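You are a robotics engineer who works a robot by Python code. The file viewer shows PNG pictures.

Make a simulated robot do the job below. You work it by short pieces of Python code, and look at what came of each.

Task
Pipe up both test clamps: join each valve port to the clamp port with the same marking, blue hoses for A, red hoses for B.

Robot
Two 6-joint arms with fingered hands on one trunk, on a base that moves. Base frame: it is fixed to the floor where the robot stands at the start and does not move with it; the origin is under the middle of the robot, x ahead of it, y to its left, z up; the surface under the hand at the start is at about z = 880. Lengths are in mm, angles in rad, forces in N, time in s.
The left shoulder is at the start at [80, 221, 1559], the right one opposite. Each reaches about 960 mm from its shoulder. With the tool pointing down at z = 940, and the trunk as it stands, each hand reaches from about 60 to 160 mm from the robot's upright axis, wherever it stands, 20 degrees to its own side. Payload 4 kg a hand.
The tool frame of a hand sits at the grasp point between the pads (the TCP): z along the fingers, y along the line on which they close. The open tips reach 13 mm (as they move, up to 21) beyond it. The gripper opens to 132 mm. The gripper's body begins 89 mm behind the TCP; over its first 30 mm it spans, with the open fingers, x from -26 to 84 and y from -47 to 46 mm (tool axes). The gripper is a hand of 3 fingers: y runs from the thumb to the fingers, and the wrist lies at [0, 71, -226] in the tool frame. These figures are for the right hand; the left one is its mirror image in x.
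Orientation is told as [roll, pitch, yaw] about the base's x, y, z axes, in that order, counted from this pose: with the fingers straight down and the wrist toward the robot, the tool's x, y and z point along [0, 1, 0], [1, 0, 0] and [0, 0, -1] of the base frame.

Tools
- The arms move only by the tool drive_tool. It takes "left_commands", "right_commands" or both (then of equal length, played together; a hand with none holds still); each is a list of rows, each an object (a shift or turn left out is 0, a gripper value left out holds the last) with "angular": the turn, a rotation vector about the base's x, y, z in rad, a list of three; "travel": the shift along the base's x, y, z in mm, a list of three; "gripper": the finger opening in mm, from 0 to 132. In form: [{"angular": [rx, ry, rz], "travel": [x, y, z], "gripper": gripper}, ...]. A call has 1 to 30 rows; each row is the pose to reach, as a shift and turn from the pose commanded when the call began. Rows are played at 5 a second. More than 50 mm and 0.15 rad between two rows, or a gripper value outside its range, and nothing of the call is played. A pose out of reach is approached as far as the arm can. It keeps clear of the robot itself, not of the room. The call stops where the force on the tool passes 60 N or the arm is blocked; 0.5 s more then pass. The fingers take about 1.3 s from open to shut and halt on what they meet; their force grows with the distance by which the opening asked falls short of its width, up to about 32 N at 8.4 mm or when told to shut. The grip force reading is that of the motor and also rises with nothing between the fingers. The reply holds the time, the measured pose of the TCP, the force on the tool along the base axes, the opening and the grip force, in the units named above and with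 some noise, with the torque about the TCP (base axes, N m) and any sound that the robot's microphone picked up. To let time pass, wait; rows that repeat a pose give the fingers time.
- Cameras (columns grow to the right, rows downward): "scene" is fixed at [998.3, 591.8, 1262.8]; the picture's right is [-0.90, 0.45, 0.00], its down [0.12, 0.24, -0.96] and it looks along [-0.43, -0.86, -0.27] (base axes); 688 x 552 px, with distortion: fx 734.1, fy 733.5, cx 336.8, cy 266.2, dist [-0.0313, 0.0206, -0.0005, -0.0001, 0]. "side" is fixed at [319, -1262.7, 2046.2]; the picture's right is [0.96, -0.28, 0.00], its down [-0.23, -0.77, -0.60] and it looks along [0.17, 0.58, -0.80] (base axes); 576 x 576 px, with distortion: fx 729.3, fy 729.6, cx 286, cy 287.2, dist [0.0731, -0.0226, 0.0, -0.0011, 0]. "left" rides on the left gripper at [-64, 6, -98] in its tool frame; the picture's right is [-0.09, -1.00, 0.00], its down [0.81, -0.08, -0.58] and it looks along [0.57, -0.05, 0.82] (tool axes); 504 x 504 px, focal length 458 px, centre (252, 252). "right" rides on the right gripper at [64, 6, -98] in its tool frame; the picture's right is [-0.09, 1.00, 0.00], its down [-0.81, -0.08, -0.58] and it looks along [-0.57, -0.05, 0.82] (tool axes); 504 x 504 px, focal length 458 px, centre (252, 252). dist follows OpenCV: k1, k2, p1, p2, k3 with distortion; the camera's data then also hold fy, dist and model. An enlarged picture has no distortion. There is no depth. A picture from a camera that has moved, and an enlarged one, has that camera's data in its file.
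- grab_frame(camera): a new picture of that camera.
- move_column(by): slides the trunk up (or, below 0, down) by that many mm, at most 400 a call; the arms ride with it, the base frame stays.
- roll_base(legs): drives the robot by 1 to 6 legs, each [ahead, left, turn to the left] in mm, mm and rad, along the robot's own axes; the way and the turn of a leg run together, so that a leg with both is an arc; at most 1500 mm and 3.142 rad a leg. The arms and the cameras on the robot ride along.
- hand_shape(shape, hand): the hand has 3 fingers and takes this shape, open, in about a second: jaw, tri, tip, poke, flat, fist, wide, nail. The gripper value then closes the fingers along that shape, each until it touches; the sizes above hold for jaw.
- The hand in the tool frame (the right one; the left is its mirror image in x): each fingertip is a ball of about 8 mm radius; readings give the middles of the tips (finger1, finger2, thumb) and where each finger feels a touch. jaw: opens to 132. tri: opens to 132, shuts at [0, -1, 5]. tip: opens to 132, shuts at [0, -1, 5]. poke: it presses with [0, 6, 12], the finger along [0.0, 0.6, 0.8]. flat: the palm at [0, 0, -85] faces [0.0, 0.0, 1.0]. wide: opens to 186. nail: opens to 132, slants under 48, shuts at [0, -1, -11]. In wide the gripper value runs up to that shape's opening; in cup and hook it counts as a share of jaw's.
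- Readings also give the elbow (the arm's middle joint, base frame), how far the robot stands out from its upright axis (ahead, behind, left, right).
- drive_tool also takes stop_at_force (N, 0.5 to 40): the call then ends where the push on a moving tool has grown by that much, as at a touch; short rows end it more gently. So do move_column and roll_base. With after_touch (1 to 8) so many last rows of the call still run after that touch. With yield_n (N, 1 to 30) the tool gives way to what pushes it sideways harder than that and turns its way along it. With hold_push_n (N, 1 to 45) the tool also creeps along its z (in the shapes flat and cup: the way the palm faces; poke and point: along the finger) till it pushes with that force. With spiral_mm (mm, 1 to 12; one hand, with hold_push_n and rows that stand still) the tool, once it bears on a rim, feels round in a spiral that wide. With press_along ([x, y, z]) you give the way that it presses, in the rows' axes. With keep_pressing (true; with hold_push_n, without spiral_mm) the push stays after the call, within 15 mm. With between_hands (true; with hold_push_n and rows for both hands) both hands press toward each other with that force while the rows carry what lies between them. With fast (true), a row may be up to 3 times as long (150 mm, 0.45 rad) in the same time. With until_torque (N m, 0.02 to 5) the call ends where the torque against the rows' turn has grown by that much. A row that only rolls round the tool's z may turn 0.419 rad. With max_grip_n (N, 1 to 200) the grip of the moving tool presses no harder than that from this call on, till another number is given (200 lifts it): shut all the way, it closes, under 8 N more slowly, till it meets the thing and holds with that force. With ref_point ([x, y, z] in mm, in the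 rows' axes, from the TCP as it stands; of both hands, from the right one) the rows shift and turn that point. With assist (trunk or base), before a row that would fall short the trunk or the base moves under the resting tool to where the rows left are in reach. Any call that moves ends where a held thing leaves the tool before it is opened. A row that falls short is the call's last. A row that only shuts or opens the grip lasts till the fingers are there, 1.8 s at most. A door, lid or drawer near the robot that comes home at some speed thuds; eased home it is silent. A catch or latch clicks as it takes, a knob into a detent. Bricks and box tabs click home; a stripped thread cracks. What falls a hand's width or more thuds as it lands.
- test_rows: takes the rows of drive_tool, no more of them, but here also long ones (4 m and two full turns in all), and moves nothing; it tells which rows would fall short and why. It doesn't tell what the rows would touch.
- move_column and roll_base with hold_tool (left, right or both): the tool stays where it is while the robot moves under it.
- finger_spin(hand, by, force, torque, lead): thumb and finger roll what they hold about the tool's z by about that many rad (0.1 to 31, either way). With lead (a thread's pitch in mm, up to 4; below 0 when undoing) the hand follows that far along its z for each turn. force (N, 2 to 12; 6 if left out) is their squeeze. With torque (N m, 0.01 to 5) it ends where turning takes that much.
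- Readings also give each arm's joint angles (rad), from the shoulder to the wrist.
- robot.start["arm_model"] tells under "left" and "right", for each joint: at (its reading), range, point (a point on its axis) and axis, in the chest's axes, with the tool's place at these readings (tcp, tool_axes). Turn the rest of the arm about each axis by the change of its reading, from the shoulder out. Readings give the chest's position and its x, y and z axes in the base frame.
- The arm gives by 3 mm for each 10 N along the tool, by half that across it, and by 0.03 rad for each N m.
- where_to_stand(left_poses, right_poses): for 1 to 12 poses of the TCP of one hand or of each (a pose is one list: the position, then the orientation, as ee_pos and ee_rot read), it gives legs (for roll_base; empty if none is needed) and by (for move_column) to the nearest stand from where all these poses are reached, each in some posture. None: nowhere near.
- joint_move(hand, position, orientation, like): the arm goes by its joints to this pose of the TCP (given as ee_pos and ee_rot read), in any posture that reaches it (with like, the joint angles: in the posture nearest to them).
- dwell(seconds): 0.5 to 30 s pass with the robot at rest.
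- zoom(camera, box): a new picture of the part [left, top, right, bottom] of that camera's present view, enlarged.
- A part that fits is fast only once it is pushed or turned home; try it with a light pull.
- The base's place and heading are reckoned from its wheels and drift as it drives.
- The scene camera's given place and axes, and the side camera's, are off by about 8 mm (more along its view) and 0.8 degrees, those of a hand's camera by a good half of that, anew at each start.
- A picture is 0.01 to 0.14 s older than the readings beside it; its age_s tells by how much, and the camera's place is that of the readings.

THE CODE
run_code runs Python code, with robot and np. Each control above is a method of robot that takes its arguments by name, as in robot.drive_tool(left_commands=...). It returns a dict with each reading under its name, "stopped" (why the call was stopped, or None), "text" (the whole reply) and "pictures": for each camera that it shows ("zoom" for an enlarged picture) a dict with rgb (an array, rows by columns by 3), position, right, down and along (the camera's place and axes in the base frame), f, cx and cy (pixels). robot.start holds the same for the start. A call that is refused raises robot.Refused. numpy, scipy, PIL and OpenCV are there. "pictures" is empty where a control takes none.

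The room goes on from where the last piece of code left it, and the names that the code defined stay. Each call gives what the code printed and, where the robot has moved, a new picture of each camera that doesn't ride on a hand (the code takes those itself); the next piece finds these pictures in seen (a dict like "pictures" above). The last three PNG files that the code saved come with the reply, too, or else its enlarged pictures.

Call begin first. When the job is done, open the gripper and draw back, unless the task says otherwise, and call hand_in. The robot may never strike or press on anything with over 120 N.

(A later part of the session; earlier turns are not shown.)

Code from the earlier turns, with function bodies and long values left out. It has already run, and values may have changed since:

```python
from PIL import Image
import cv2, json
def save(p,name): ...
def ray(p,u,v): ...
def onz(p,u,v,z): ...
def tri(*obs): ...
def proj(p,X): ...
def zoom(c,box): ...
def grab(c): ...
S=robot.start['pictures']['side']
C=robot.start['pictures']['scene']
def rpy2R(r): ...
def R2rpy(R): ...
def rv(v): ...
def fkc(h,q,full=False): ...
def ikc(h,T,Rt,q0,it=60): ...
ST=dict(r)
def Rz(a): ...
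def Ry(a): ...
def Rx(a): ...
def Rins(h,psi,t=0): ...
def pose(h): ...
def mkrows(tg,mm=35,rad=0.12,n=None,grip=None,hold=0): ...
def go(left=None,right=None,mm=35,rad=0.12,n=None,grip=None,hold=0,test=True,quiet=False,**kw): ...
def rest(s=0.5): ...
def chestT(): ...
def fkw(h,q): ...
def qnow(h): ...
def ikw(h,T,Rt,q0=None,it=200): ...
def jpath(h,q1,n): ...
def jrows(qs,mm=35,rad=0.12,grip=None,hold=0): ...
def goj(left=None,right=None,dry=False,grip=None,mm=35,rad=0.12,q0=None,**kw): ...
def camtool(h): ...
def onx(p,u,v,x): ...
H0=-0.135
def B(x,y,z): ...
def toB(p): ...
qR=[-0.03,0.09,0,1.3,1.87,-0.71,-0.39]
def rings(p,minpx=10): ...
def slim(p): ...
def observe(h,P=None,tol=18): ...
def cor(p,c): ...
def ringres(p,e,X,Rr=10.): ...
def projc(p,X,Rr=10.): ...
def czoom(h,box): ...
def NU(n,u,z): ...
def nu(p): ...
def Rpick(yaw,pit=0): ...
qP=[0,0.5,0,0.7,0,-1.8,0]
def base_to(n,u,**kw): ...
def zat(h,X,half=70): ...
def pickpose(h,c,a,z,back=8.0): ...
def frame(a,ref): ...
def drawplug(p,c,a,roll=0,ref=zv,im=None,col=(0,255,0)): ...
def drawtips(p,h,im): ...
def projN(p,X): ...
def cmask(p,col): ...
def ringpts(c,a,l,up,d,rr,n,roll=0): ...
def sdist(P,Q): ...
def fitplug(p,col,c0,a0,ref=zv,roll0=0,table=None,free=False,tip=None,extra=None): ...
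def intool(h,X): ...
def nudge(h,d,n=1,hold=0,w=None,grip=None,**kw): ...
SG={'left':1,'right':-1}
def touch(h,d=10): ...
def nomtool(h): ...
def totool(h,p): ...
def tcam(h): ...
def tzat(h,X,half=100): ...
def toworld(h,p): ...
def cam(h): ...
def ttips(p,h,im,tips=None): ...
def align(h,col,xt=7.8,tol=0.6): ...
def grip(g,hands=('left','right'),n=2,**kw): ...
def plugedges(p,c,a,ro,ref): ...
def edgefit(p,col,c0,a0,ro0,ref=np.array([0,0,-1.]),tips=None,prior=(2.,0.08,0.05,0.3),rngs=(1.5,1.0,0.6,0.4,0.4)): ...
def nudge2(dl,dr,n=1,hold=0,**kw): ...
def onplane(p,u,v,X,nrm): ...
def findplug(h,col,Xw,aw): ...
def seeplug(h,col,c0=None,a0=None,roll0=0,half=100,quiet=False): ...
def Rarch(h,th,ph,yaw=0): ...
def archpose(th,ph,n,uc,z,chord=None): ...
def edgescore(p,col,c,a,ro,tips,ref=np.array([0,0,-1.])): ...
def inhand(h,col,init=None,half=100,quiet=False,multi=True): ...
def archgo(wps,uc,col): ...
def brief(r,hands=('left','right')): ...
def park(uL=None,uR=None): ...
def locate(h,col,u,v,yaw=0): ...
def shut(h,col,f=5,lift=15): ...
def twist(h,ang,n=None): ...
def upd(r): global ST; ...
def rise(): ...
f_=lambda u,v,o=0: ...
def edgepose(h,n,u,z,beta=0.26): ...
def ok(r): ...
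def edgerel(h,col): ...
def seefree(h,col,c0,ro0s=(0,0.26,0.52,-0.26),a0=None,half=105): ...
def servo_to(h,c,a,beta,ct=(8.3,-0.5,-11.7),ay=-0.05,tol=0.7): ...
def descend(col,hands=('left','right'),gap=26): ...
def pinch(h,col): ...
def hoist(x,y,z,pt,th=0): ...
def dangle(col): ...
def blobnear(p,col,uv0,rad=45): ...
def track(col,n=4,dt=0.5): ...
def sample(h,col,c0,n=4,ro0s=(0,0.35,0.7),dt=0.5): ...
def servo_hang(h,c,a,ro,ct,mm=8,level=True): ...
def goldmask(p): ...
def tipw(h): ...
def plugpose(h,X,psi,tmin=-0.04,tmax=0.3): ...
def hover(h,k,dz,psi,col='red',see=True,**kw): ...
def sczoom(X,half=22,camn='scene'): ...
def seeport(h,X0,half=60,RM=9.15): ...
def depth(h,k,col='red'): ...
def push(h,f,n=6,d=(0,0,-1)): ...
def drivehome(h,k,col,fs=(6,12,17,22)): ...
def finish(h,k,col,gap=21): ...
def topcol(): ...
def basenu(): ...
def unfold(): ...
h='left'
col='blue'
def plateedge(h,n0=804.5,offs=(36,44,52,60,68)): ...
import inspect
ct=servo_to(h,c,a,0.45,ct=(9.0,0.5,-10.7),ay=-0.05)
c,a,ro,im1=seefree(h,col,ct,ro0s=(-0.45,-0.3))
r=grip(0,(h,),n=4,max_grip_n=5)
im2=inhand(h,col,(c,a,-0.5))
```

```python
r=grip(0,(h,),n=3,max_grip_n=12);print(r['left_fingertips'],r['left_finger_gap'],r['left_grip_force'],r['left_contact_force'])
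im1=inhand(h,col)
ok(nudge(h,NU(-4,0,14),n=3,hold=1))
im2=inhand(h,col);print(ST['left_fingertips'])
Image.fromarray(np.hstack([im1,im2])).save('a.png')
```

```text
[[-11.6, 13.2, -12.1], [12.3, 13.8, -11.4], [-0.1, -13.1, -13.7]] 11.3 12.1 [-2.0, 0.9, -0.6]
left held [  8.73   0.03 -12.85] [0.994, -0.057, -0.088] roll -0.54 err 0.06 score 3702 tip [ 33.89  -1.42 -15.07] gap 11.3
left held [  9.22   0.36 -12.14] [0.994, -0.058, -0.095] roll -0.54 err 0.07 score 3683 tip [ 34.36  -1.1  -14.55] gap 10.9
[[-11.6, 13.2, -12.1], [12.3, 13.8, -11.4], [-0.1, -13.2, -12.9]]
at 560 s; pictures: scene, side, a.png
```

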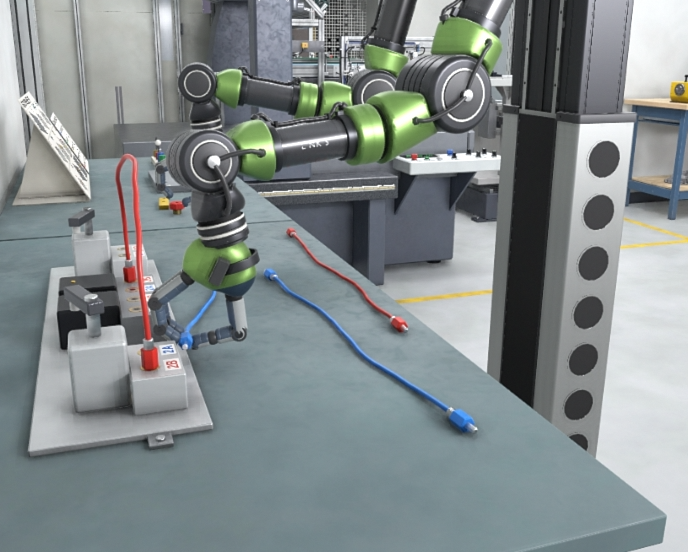

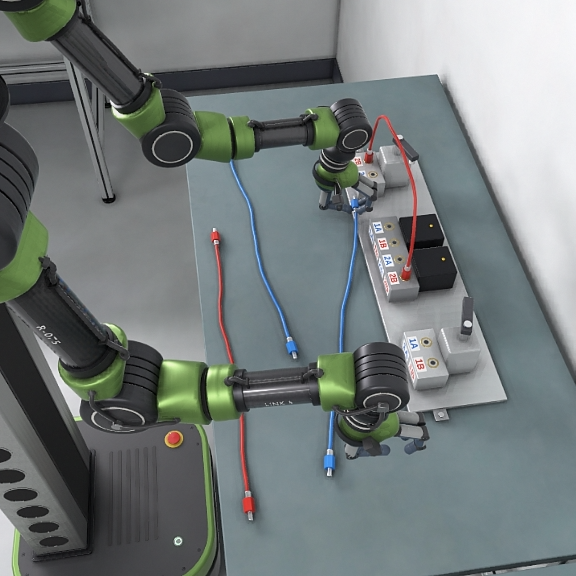

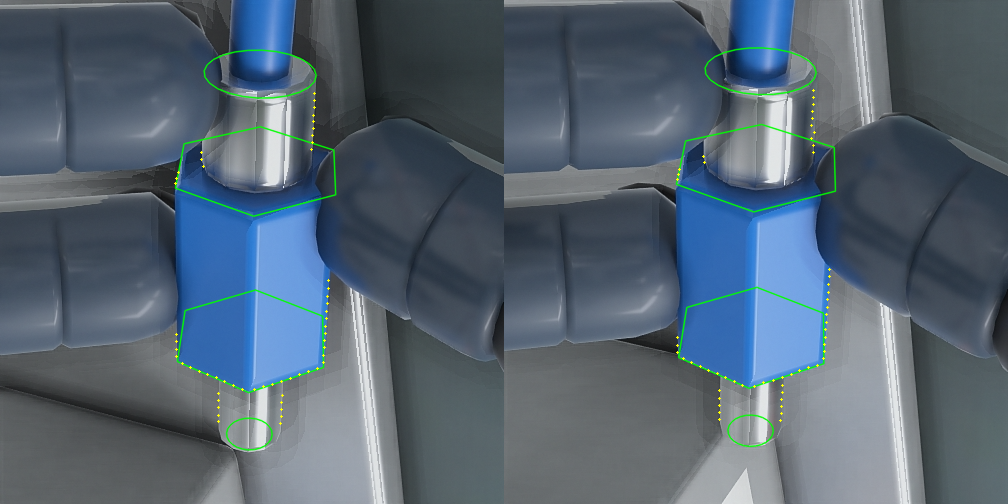

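```python
T,Rr=pose('left')
ok(go(left=(T+NU(-25,-5,45),None),mm=12,quiet=True))
T,Rr=pose('left')
ok(go(left=(NU(745,-180,990),Rarch('left',0,0.55)),mm=15,rad=0.06))
im1=inhand(h,col,multi=False)
print(ST['trunk travel left (down, up)'])
topcol();print(ST['chest position'],nu(pose('left')[0]),nu(pose('right')[0]))
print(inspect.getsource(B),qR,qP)
goj(right=(B(560,-320,1120),Rins('right',H0+0.35)),q0={'right':qR},dry=True)
Image.fromarray(im1).save('a.png')
```

```text
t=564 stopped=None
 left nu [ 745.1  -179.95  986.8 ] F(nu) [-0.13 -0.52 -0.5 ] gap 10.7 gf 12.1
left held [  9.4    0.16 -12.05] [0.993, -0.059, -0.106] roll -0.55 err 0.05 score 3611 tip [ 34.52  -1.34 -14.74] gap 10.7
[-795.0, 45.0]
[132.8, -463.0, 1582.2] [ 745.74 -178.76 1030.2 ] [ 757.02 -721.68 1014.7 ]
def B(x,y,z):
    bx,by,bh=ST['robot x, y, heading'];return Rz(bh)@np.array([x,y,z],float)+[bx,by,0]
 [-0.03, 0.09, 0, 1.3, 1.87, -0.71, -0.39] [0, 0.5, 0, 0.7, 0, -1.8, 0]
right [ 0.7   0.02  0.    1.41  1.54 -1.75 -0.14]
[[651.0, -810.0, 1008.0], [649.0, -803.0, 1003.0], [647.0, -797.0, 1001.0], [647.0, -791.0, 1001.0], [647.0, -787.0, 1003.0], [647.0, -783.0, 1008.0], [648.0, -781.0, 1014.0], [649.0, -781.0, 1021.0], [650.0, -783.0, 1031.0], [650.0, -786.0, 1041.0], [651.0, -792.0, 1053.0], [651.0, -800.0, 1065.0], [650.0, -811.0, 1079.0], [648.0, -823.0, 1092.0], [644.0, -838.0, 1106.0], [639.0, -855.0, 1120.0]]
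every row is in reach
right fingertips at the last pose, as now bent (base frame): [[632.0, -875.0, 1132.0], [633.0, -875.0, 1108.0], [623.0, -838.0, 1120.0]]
at 565 s; pictures: scene, side, a.png
```

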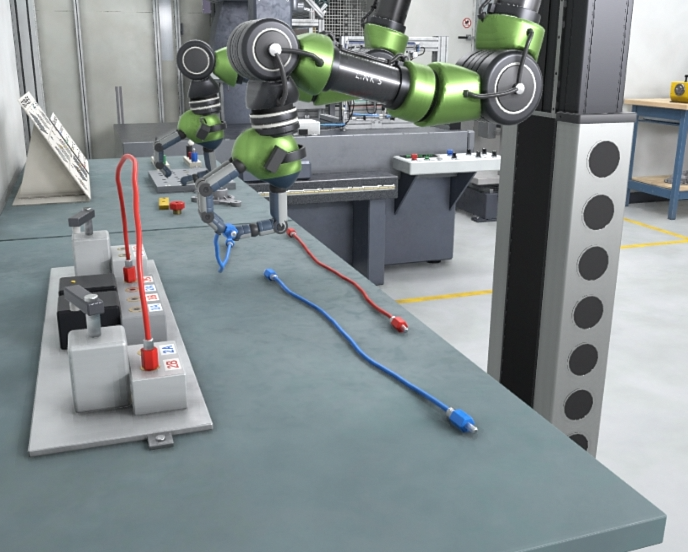

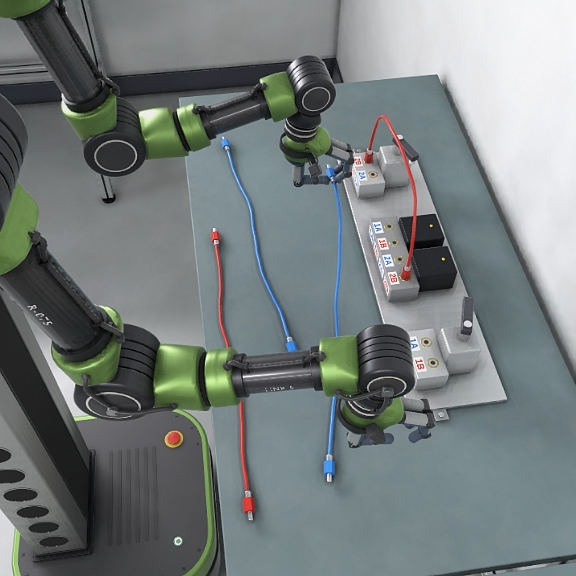

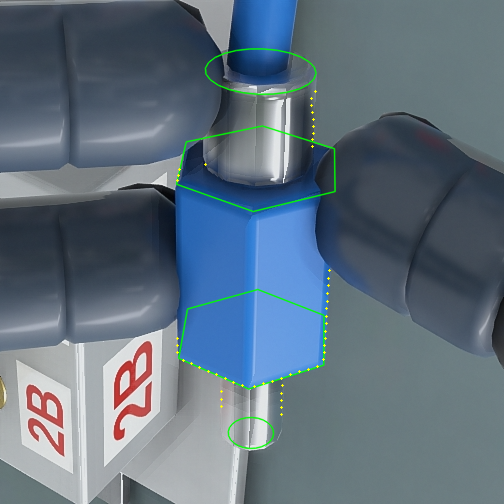

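```python
ok(goj(right=(B(560,-320,1120),Rins('right',H0+0.1)),q0={'right':qR}))
def hoist(h,x,y,z,pt,th=0,mm=25): return ok(goj(**{h:(B(x,y*SG[h],z),Rarch(h,th,pt))},mm=mm,rad=0.08))
hoist('left',550,240,1080,0.9);im1=inhand('left',col,multi=False)
hoist('left',560,227,1220,1.3);im2=inhand('left',col,multi=False)
Image.fromarray(np.hstack([im1,im2])).save('a.png')
```

```text
t=570 stopped=None
 right nu [ 748.3  -762.22 1120.4 ] F(nu) [-0.84 -0.52 -1.2 ] gap 21.3 gf 0.1
t=572 stopped=None
 left nu [ 737.98 -201.81 1078.6 ] F(nu) [-0.02 -0.61 -0.2 ] gap 10.6 gf 12.1
left held [  9.     0.41 -12.49] [0.991, -0.043, -0.125] roll -0.61 err 0.05 score 3883 tip [ 34.08  -0.68 -15.66] gap 10.6
t=574 stopped=None
 left nu [ 747.87 -213.69 1221.6 ] F(nu) [-0.25  0.37 -0.1 ] gap 10.5 gf 12.0
left held [  9.36   0.49 -12.38] [0.982, -0.027, -0.187] roll -0.69 err 0.08 score 3906 tip [ 34.21  -0.21 -17.11] gap 10.5
at 574 s; pictures: scene, side, a.png
```

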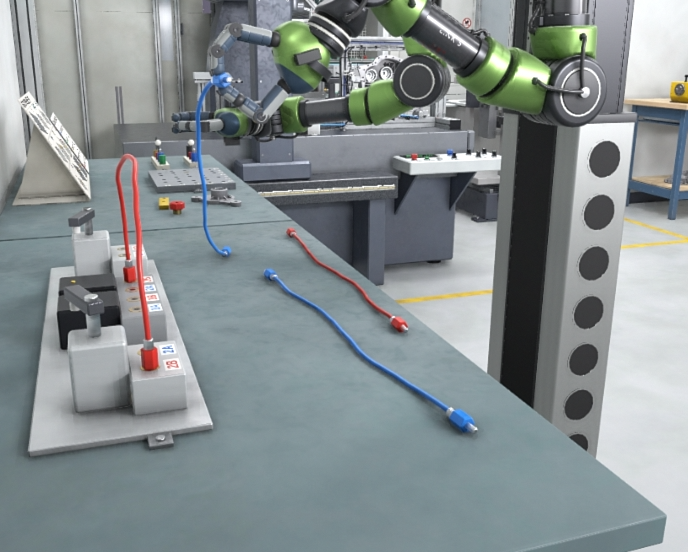

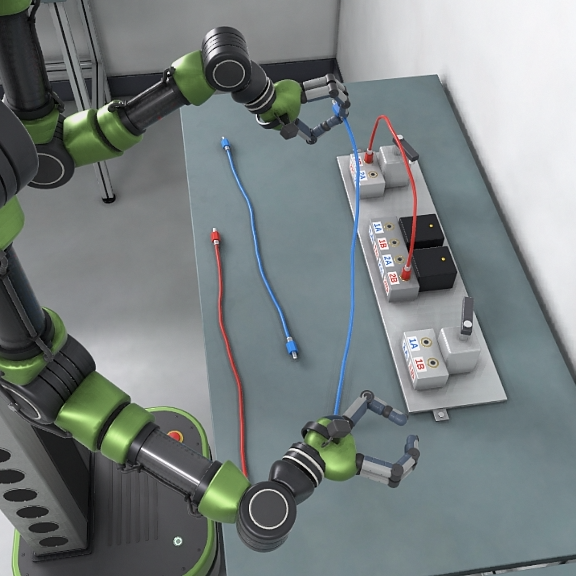

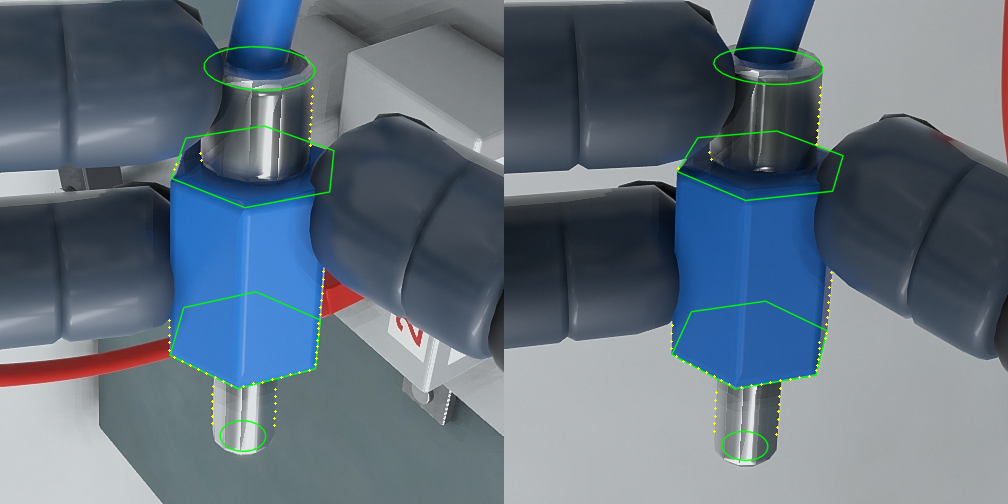

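```python
hoist('left',575,200,1340,1.65);im1=inhand('left',col,multi=False);print(ST['left_fingertips'])
Image.fromarray(im1).save('a.png')
```

```text
t=579 stopped=None
 left nu [ 764.38 -242.43 1338.8 ] F(nu) [-0.39  0.65 -1.  ] gap 9.9 gf 11.4
left held [  9.78   0.7  -12.8 ] [0.925, -0.006, -0.379] roll -0.82 err 0.06 score 3742 tip [ 33.19   0.54 -22.39] gap 9.9
[[-13.0, 10.8, -11.6], [11.7, 14.4, -9.2], [-0.1, -13.2, -12.9]]
at 579 s; pictures: scene, side, a.png
```

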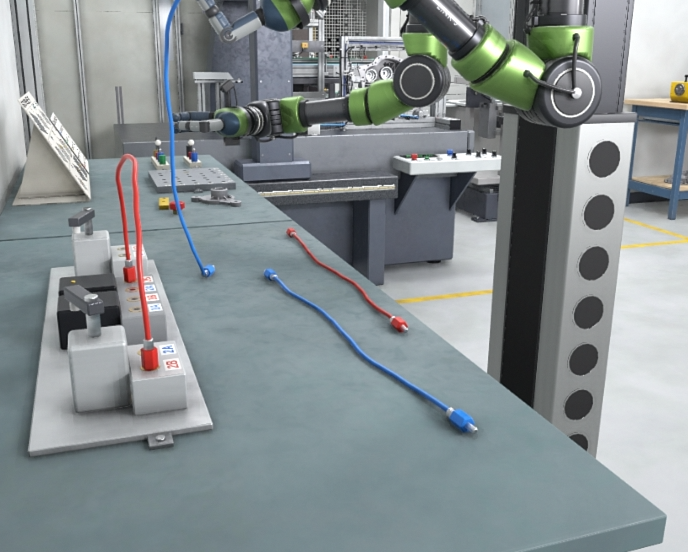

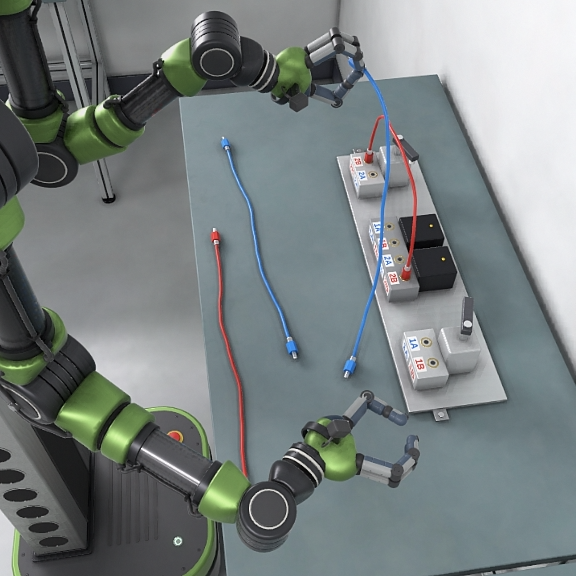

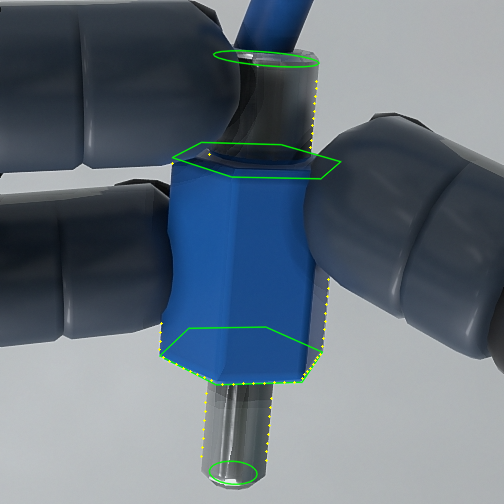

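```python
for z in (1340,1430,1520):
  for pt in (2.0,2.2,2.4,2.6):
    for x,y in ((575,200),(585,100),(520,100)):
        q,e,P=ikw('left',B(x,y,z),Rarch('left',0,pt),None)
        if e<1: print(z,pt,x,y,np.round(q,2).tolist())
im1=inhand('left',col,multi=False);r=rest(0.5);print(r['clock'],ST['left_fingertips'],ST['left_grip_force'],ST['left_finger_gap'])
print([ (j['range']) for j in robot.start['arm_model']['left']['joints']] if 'joints' in robot.start['arm_model']['left'] else robot.start['arm_model']['left'])
print(qnow('left'))
Image.fromarray(im1).save('a.png')
```

```text
1340 2.0 575 200 [-0.08, -0.29, 0.0, 2.27, -0.12, -0.68, 0.12]
1340 2.0 585 100 [-0.42, -0.19, 0.0, 2.18, -0.58, -0.8, 0.55]
1340 2.0 520 100 [-0.54, -0.36, 0.0, 2.32, -0.72, -0.84, 0.69]
1340 2.2 575 200 [-0.07, -0.29, 0.0, 2.13, -0.22, -0.34, 0.22]
1340 2.2 585 100 [-0.41, -0.2, 0.0, 2.05, -0.89, -0.54, 0.85]
1340 2.2 520 100 [-0.51, -0.36, 0.0, 2.18, -1.05, -0.6, 1.0]
1340 2.4 575 200 [-0.07, -0.25, 0.0, 1.97, -1.31, -0.07, 1.3]
1340 2.4 585 100 [-0.38, -0.16, 0.0, 1.89, -1.52, -0.38, 1.47]
1340 2.4 520 100 [-0.48, -0.32, 0.0, 2.03, -1.59, -0.47, 1.53]
1340 2.6 575 200 [-0.06, -0.18, 0.0, 1.79, 0.22, 0.29, -0.23]
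1340 2.6 585 100 [-0.35, -0.09, 0.0, 1.71, -2.28, -0.45, 2.21]
1340 2.6 520 100 [-0.43, -0.25, 0.0, 1.86, -2.2, -0.52, 2.12]
1430 2.0 575 200 [-0.08, -0.17, 0.0, 2.45, -0.09, -0.99, 0.07]
1430 2.0 585 100 [-0.42, -0.07, 0.0, 2.36, -0.47, -1.06, 0.36]
1430 2.0 520 100 [-0.54, -0.23, 0.0, 2.51, -0.59, -1.1, 0.45]
1430 2.2 575 200 [-0.07, -0.21, 0.0, 2.34, -0.13, -0.63, 0.11]
1430 2.2 585 100 [-0.41, -0.12, 0.0, 2.25, -0.63, -0.74, 0.52]
1430 2.2 520 100 [-0.51, -0.28, 0.0, 2.4, -0.77, -0.79, 0.64]
1430 2.4 575 200 [-0.07, -0.21, 0.0, 2.2, -0.24, -0.3, 0.22]
1430 2.4 585 100 [-0.38, -0.12, 0.0, 2.12, -0.95, -0.47, 0.85]
1430 2.4 520 100 [-0.48, -0.28, 0.0, 2.26, -1.1, -0.54, 0.97]
1430 2.6 575 200 [-0.06, -0.16, 0.0, 2.04, -1.88, -0.06, 1.86]
1430 2.6 585 100 [-0.35, -0.08, 0.0, 1.96, -1.68, -0.34, 1.57]
1430 2.6 520 100 [-0.43, -0.24, 0.0, 2.11, -1.71, -0.41, 1.57]
1520 2.0 585 100 [-0.42, 0.13, 0.0, 2.48, -0.42, -1.36, 0.21]
1520 2.2 575 200 [-0.07, -0.04, 0.0, 2.5, -0.09, -0.95, 0.06]
1520 2.2 585 100 [-0.41, 0.04, 0.0, 2.4, -0.49, -1.0, 0.31]
1520 2.2 520 100 [-0.51, -0.11, 0.0, 2.56, -0.6, -1.05, 0.37]
1520 2.4 575 200 [-0.07, -0.09, 0.0, 2.38, -0.12, -0.59, 0.09]
1520 2.4 585 100 [-0.38, -0.0, 0.0, 2.29, -0.63, -0.68, 0.47]
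1520 2.4 520 100 [-0.48, -0.16, 0.0, 2.45, -0.76, -0.73, 0.55]
1520 2.6 575 200 [-0.06, -0.07, 0.0, 2.23, -0.23, -0.27, 0.2]
1520 2.6 585 100 [-0.35, 0.01, 0.0, 2.15, -0.98, -0.41, 0.83]
1520 2.6 520 100 [-0.43, -0.15, 0.0, 2.31, -1.09, -0.47, 0.89]
left held [  9.7    0.68 -12.98] [0.909, 0.005, -0.417] roll -0.84 err 0.06 score 3898 tip [ 32.69   0.81 -23.53] gap 9.9
582.4 [[-13.0, 10.8, -11.6], [11.7, 14.4, -9.2], [-0.1, -13.2, -12.9]] 11.4 10.3
{'at': [-0.00035, 0.67178, 0.0, 0.65921, -0.00052, -2.02336, 0.00017], 'range': [[-1.8675, 1.8675], [-1.15192, 2.16421], [0.0, 0.0], [0.03491, 2.56563], [-2.86234, 2.86234], [-2.00713, 2.00713], [-3.00197, 3.00197]], 'point': [[74.0, 220.9, 104.0], [74.4, 220.9, 0.4], [144.8, 220.8, -87.4], [338.5, 220.7, -268.5], [436.0, 220.7, -331.0], [662.1, 220.6, -385.4], [617.6, 220.7, -439.5]], 'axis': [[-0.0036, 0.0, 1.0], [-0.0004, -1.0, 0.0], [0.0, 0.0, 0.0], [-0.0004, -1.0, 0.0], [-0.9722, 0.0004, 0.234], [-0.0005, -1.0, -0.0005], [0.6356, -0.0007, 0.772]], 'slides': [False, False, False, False, False, False, False], 'tcp': [593.5, 220.8, -611.7], 'tool_axes': [[0.0004, 1.0, 0.0005], [1.0, -0.0004, 0.0093], [0.0093, 0.0005, -1.0]]}
[-0.08 -0.17  0.    2.42 -0.06 -1.31  0.06]
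at 582 s; pictures: scene, side, a.png
```

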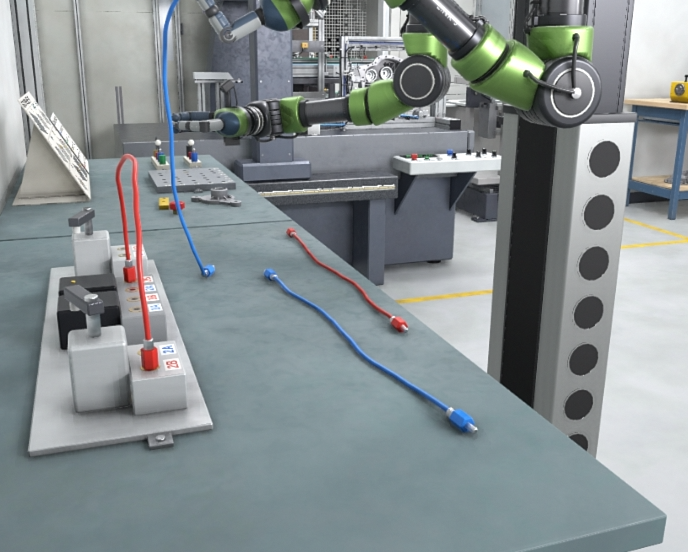

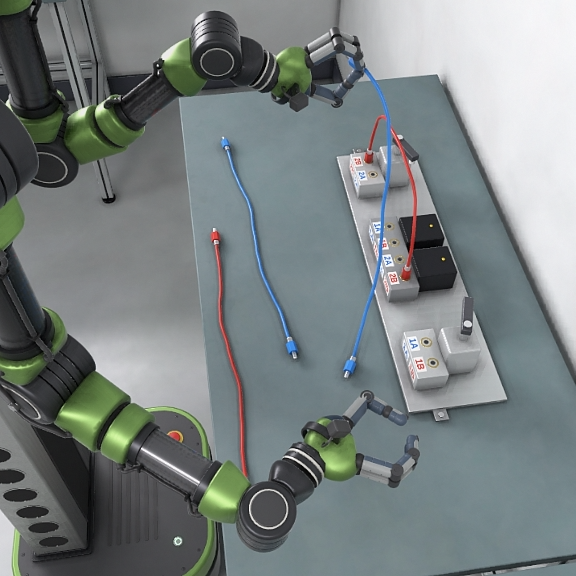

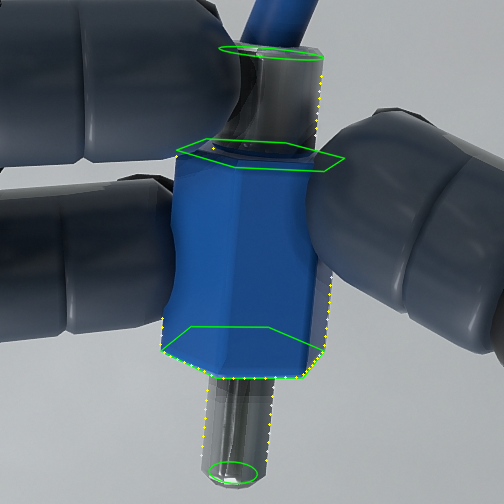

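```python
ok(goj(left=(B(560,200,1390),Rarch('left',0,2.3)),mm=35,rad=0.12))
ims=[]
for i in range(3):
    ims.append(inhand('left',col,multi=False));r=rest(1.0);print(r['clock'],ST['left_fingertips'],ST['left_grip_force'],ST['left_finger_gap'])
Image.fromarray(np.hstack([ims[0],ims[-1]])).save('a.png')
```

```text
t=587 stopped=None
 left nu [ 747.93 -239.41 1391.3 ] F(nu) [-0.37 -0.25 -0.1 ] gap 7.9 gf 11.8
left held [  8.92   0.99 -14.07] [0.8, -0.033, -0.599] roll -0.84 err 0.05 score 3542 tip [ 29.17   0.16 -29.21] gap 7.9
588.5 [[-12.3, 8.1, -12.5], [12.2, 13.0, -11.2], [-0.5, -10.8, -12.8]] 12.1 7.5
left held [  8.41   1.22 -14.73] [0.777, -0.039, -0.628] roll -0.82 err 0.04 score 3588 tip [ 28.07   0.22 -30.62] gap 7.5
589.8 [[-12.3, 8.1, -12.5], [12.2, 13.0, -11.2], [-0.5, -10.8, -12.8]] 11.7 7.5
left held [  8.26   1.22 -14.89] [0.774, -0.04, -0.632] roll -0.81 err 0.04 score 3637 tip [ 27.84   0.22 -30.88] gap 7.5
590.8 [[-12.3, 8.1, -12.5], [12.2, 13.0, -11.2], [-0.5, -10.8, -12.8]] 11.8 7.5
at 591 s; pictures: scene, side, a.png
```

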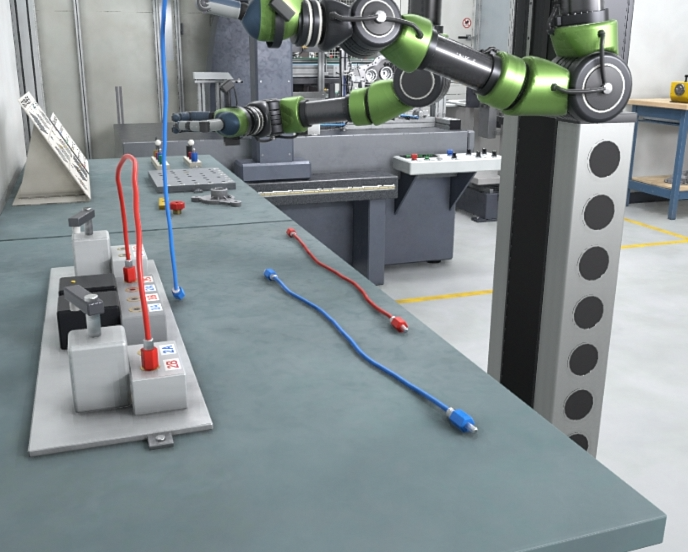

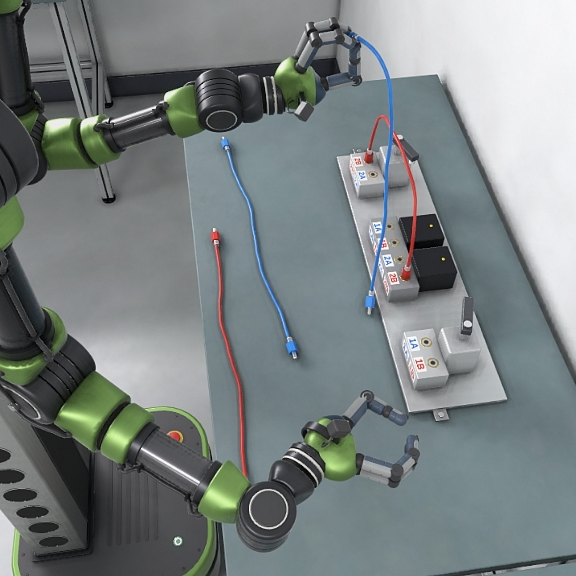

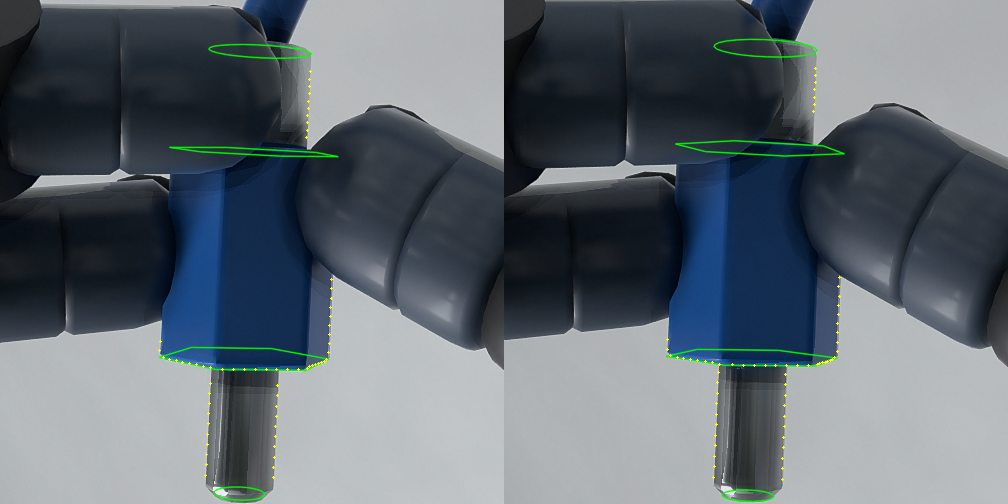

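```python
hoist('left',550,130,1410,2.25,mm=12)
im1=inhand('left',col,multi=False)
hoist('left',550,100,1445,2.25,mm=4)
im2=inhand('left',col,multi=False);print(ST['left_fingertips'])
Image.fromarray(np.hstack([im1,im2])).save('a.png')
```

```text
t=593 stopped=None
 left nu [ 735.59 -311.33 1409.9 ] F(nu) [-0.09 -0.82 -0.2 ] gap 7.7 gf 12.3
left held [  8.56   1.31 -15.07] [0.713, -0.02, -0.701] roll -0.85 err 0.05 score 3657 tip [ 26.59   0.79 -32.82] gap 7.7
t=597 stopped=None
 left nu [ 740.26 -338.95 1445.2 ] F(nu) [ 0.12 -0.89 -1.  ] gap 7.5 gf 11.7
left held [  8.25   1.15 -15.17] [0.723, -0.054, -0.688] roll -0.79 err 0.05 score 3553 tip [ 26.55  -0.21 -32.59] gap 7.5
[[-12.5, 6.1, -13.9], [12.1, 14.5, -9.7], [0.3, -10.7, -15.1]]
at 597 s; pictures: scene, side, a.png
```

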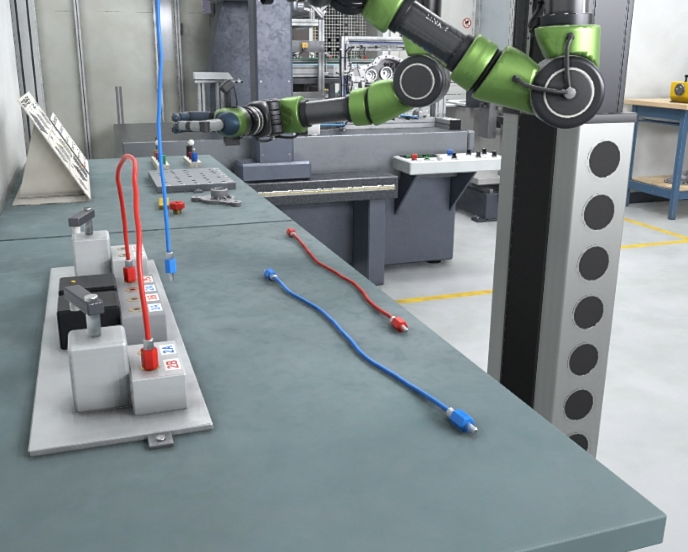

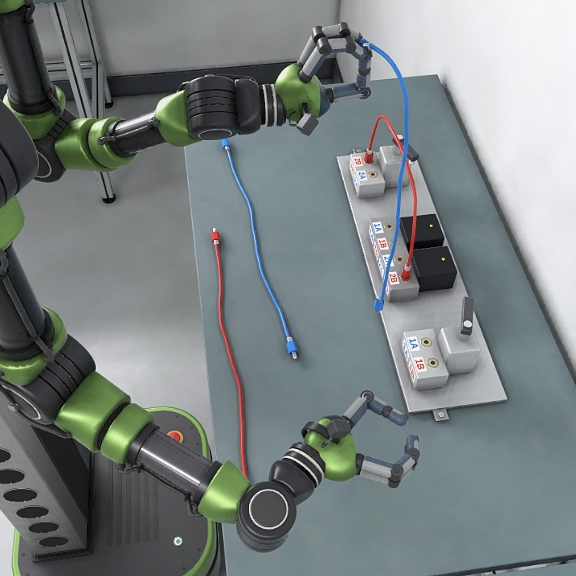

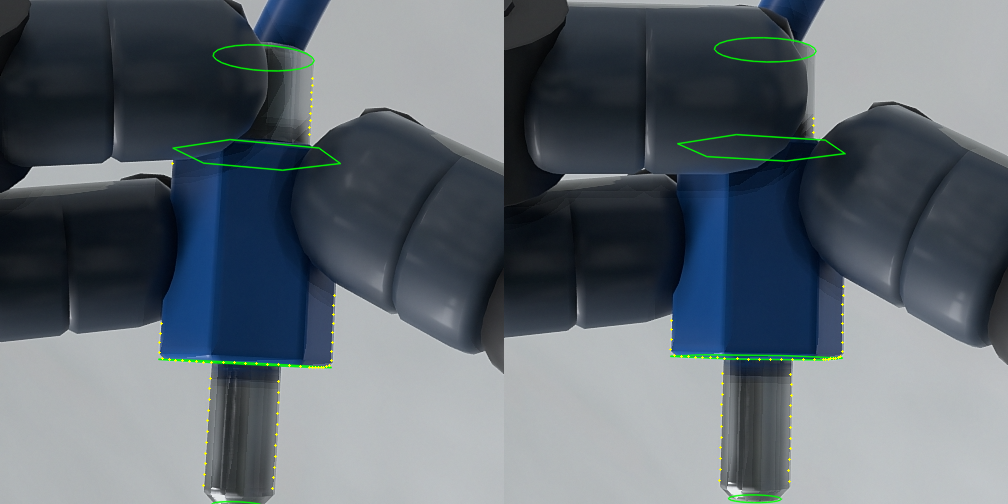

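```python
def track(h,col,off,n=4,dt=0.5):
    T=pose(h)[0];X0=T+NU(*off);out=[]
    for i in range(n):
        r=rest(dt);a_=blobnear(grab('scene'),col,proj(C,X0),45);b_=blobnear(grab('side'),col,proj(S,X0),25)
        out.append(nu(tri((C,*a_),(S,*b_))[0]));print(r['clock'],out[-1])
    return np.array(out)
ok(goj(left=(B(530,90,1500),Rarch('left',0,2.3)),right=(NU(700,-520,1030),Rins('right',H0+0.35)),mm=14,rad=0.08,grip=None))
grip(46,('right',),n=1)
im2=inhand('left',col,multi=False)
tr=track('left',col,(50,-80,-515),n=4,dt=0.5)
```

```text
t=604 stopped=None
 left nu [ 717.65 -352.32 1500.7 ] F(nu) [-0.52  0.13  0.4 ] gap 7.6 gf 11.2
 right nu [ 698.71 -518.28 1030.3 ] F(nu) [ 0.59  0.08 -0.4 ] gap 21.3 gf 0.1
left held [  9.3    0.75 -14.66] [0.804, -0.14, -0.579] roll -0.74 err 0.05 score 3368 tip [ 29.63  -2.78 -29.3 ] gap 7.6
605.9 [ 745.98 -484.08 1002.04]
606.8 [ 747.29 -478.65 1002.02]
607.7 [ 746.29 -482.51 1003.31]
608.7 [ 745.69 -482.71 1002.35]
at 609 s; pictures: scene, side, 1078_zoom.png
```

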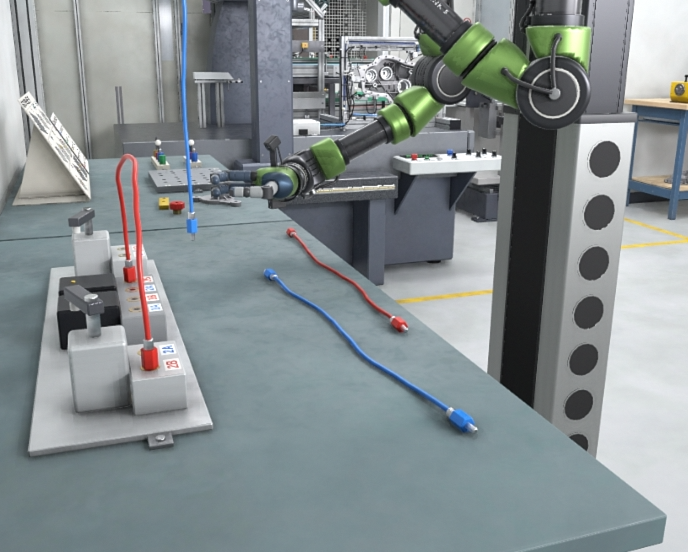

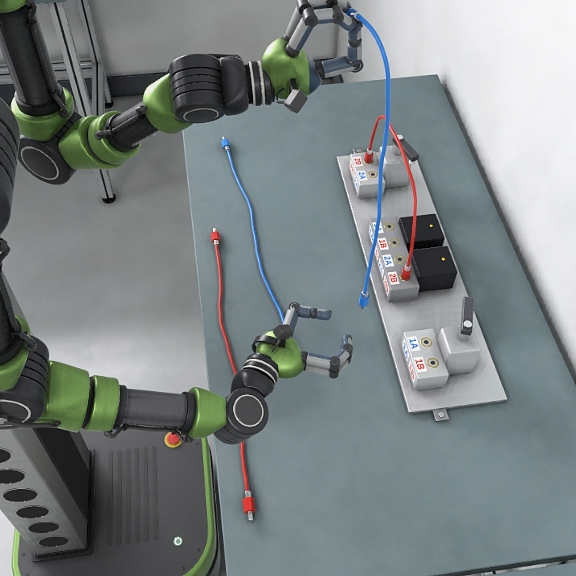

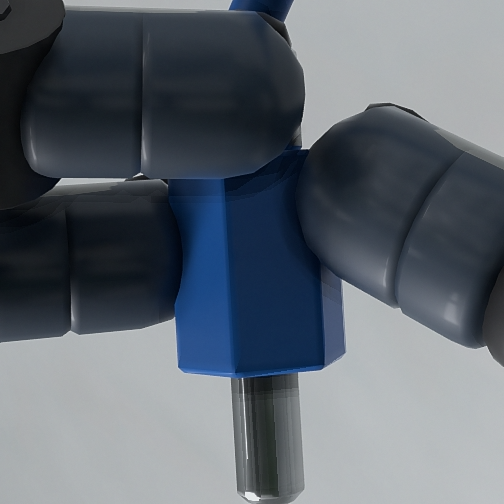

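```python
h='right';Xp=NU(*tr.mean(0));Rr=Rins(h,H0+0.35)
ok(go(right=(Xp-Rr@np.array([-8.3,0,32]),Rr),mm=15,quiet=True))
c,a,ro,im1,sd=sample(h,col,[-8.3,0,32],n=2);print(c,a,ro,sd)
Image.fromarray(np.hstack([im1,cam(h)['rgb']])).save('a.png')
```

```text
right free plug tool [-47.67 -48.55  94.02] [-0.979, -0.206, -0.01] roll -0.28 err 0.14 score 2449 | nu [ 787.98 -415.65  963.06] [-0.075, 0.194, -0.978]
right free plug tool [-55.71 -50.79  99.8 ] [-0.839, -0.065, -0.54] roll -0.30 err 0.14 score 2321 | nu [ 792.48 -411.56  954.97] [-0.526, -0.12, -0.842]
[-51.69 -49.67  96.91] [-0.91 -0.14 -0.28] -0.28593719273961804 [4.02 1.12 2.89]
at 619 s; pictures: scene, side, a.png
```

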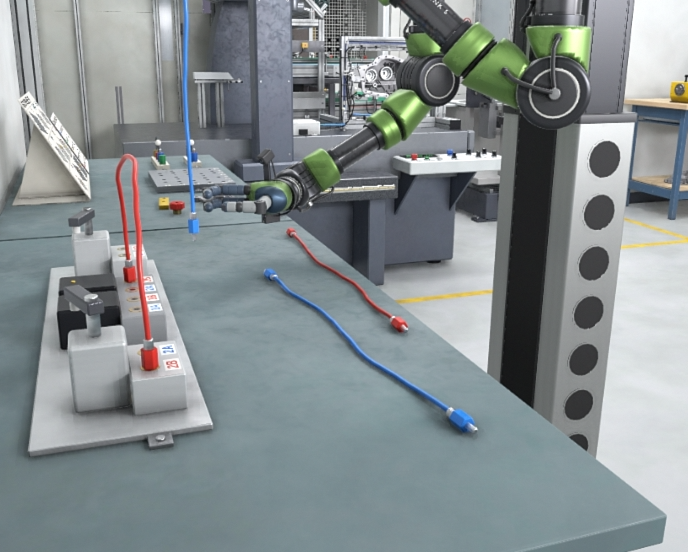

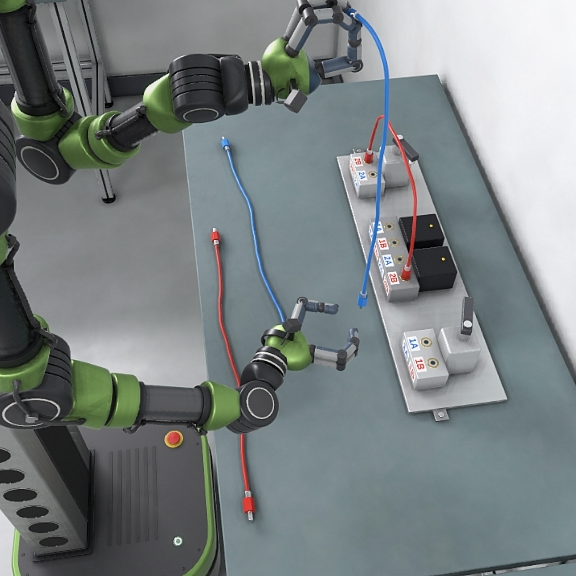

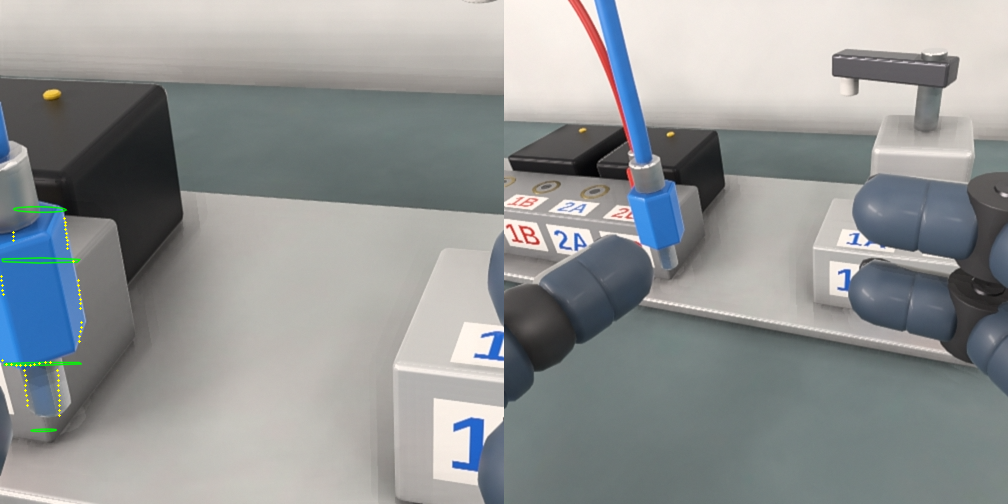

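```python
def hangfind(h,col,uv0=(252,220),rad=200):
    p=cam(h);m=cmask(p,col);dt=cv2.distanceTransform(m,cv2.DIST_L2,5);yy,xx=np.mgrid[:m.shape[0],:m.shape[1]]
    w=dt*(((xx-uv0[0])**2+(yy-uv0[1])**2)<rad**2);k=w>0.85*w.max();u,v=xx[k].mean(),yy[k].mean()
    D=np.array(p['along'])+(u-p['cx'])/p['f']*np.array(p['right'])+(v-p['cy'])/p['f']*np.array(p['down'])
    X=np.array(p['position'])+D*p['f']*8.6/w.max();T,Rr=pose(h);c=Rr.T@(X-T);print('blob',round(u),round(v),w.max(),'tool',c);return c
c0=hangfind(h,col)
c,a,ro,im1=seefree(h,col,c0,ro0s=(0,0.35,0.7),a0=np.array([SG[h],0,0.]))
im2=inhand('left',col,multi=False)
Image.fromarray(np.hstack([im1,im2])).save('a.png')
```

```text
blob 150 224 23.575195 tool [-20.59 -38.16  42.4 ]
right free plug tool [-24.44 -41.    53.08] [-0.998, -0.017, 0.053] roll 0.46 err 0.06 score 5056 | nu [ 751.79 -436.91  985.91] [0.049, 0.039, -0.998]
left held [ 10.47   1.06 -13.62] [0.85, -0.144, -0.506] roll -0.78 err 0.06 score 3147 tip [ 31.98  -2.59 -26.43] gap 7.6
at 623 s; pictures: a.png
```

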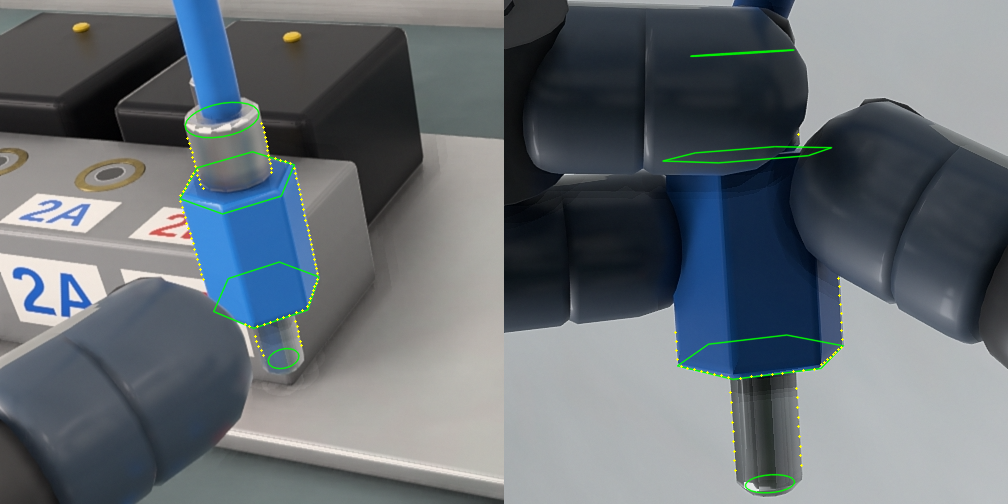

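```python
ctv=servo_hang(h,c,a,ro,(8.3,-0.5,25),mm=14)
c,a,ro,im1,sd=sample(h,col,ctv,n=2,ro0s=(0.52,0.2));print(c,ro,sd)
ctv=servo_hang(h,c,a,ro,(9,-0.5,25))
T,Rr=pose(h);ok(nudge(h,Rr[:,2]*36.3,n=3,hold=1))
c,a,ro,im2,sd=sample(h,col,[-9,-0.5,-11.3],n=2,ro0s=(0.52,0.3));print(c,ro,sd)
Image.fromarray(np.hstack([im1,im2])).save('a.png')
```

```text
right free plug tool [-5.88  2.75 22.76] [-0.998, -0.011, 0.056] roll -0.50 err 0.06 score 4883 | nu [ 752.3  -440.73  988.21] [0.054, 0.029, -0.998]
right free plug tool [-5.83  2.69 23.03] [-0.999, -0.01, 0.037] roll -0.50 err 0.06 score 4953 | nu [ 752.44 -440.61  988.37] [0.036, 0.023, -0.999]
[-5.85  2.72 22.89] -0.5021330932094187 [0.03 0.03 0.14]
right free plug tool [-10.31   0.74 -12.77] [-0.999, 0.006, 0.043] roll 0.52 err 0.06 score 4872 | nu [ 750.26 -440.    986.64] [0.047, 0.009, -0.999]
right free plug tool [ -9.39   2.24 -13.71] [-0.999, -0.0, 0.047] roll -0.51 err 0.05 score 4588 | nu [ 749.68 -441.72  987.55] [0.049, 0.016, -0.999]
[ -9.85   1.49 -13.24] -0.5184143923922196 [0.46 0.75 0.47]
at 634 s; pictures: scene, side, a.png
```

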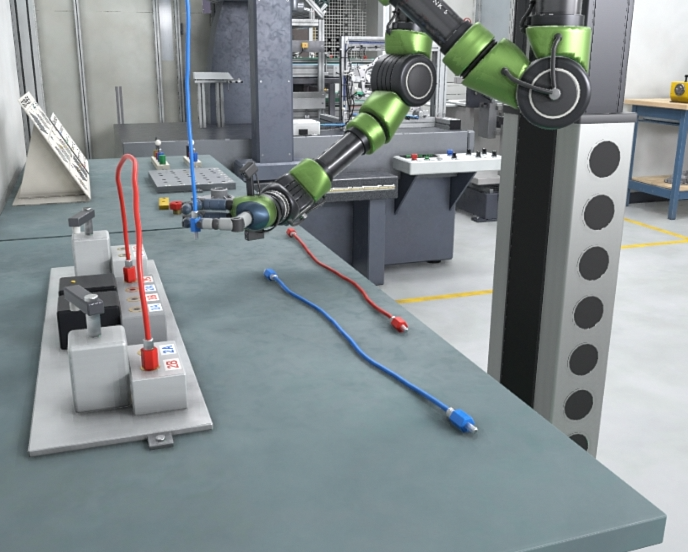

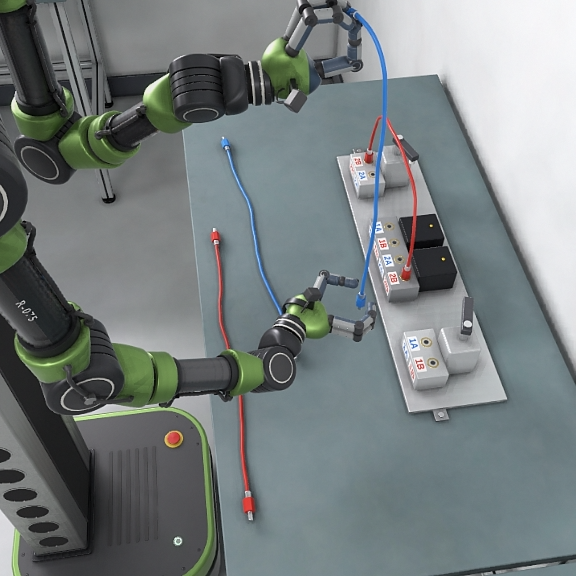

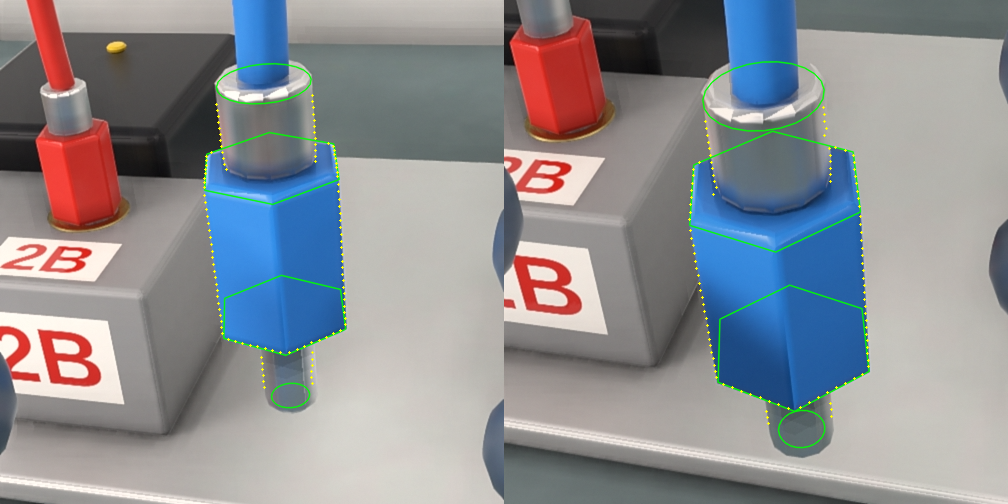

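```python
def servo_hang2(h,c,a,ro,ct,az=0.0,mm=8):
    T,Rr=pose(h);cw=T+Rr@c;a=a/np.linalg.norm(a)
    d=(np.pi/6-ro+np.pi/6)%(np.pi/3)-np.pi/6
    R1=rv(np.array([0,0,-1.])*d)@Rr if abs(d)>0.04 else Rr
    ph=(a[2]-az)*-SG[h]      # turn about tool y so that a_z -> az
    R2=R1@rv(np.array([0,1.,0])*ph)
    print('a after',np.round(R2.T@Rr@a,3))
    ctv=np.array([ct[0]*SG[h],ct[1],ct[2]]);T1=cw-R2@ctv
    ok(go(**{h:(T1,R2)},mm=mm,rad=0.06,hold=1,quiet=True));return ctv
T,Rr=pose(h);aa=a/np.linalg.norm(a);print(np.round((Rr@rv(np.array([0,1.,0])*(aa[2]*-SG[h]))).T@Rr@aa,3))
ctv=servo_hang2(h,c,a,ro,(9.0,-0.3,-11.4),az=0.0)
grip(26,(h,),n=1)
c,a,ro,im1,sd=sample(h,col,ctv,n=2,ro0s=(0.52,));print(c,a,ro,sd,ST['right_fingertips'])
Image.fromarray(im1).save('a.png')
```

```text
[-1.  0.  0.]
a after [-1.  0.  0.]
right free plug tool [ -7.17   3.75 -17.84] [-1.0, 0.001, 0.006] roll -0.50 err 0.05 score 4734 | nu [ 745.69 -448.3   989.47] [0.052, 0.016, -0.999]
right free plug tool [ -7.6   -0.09 -12.5 ] [-1.0, -0.009, -0.014] roll 0.52 err 0.07 score 4852 | nu [ 749.76 -443.11  989.31] [0.03, 0.02, -0.999]
[ -7.39   1.83 -15.17] [-1. -0. -0.] -0.5178034061419662 [0.21 1.92 2.67] [[11.0, 20.1, -10.6], [-11.9, 21.0, -10.9], [0.2, -22.1, -12.5]]
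at 641 s; pictures: scene, side, a.png
```

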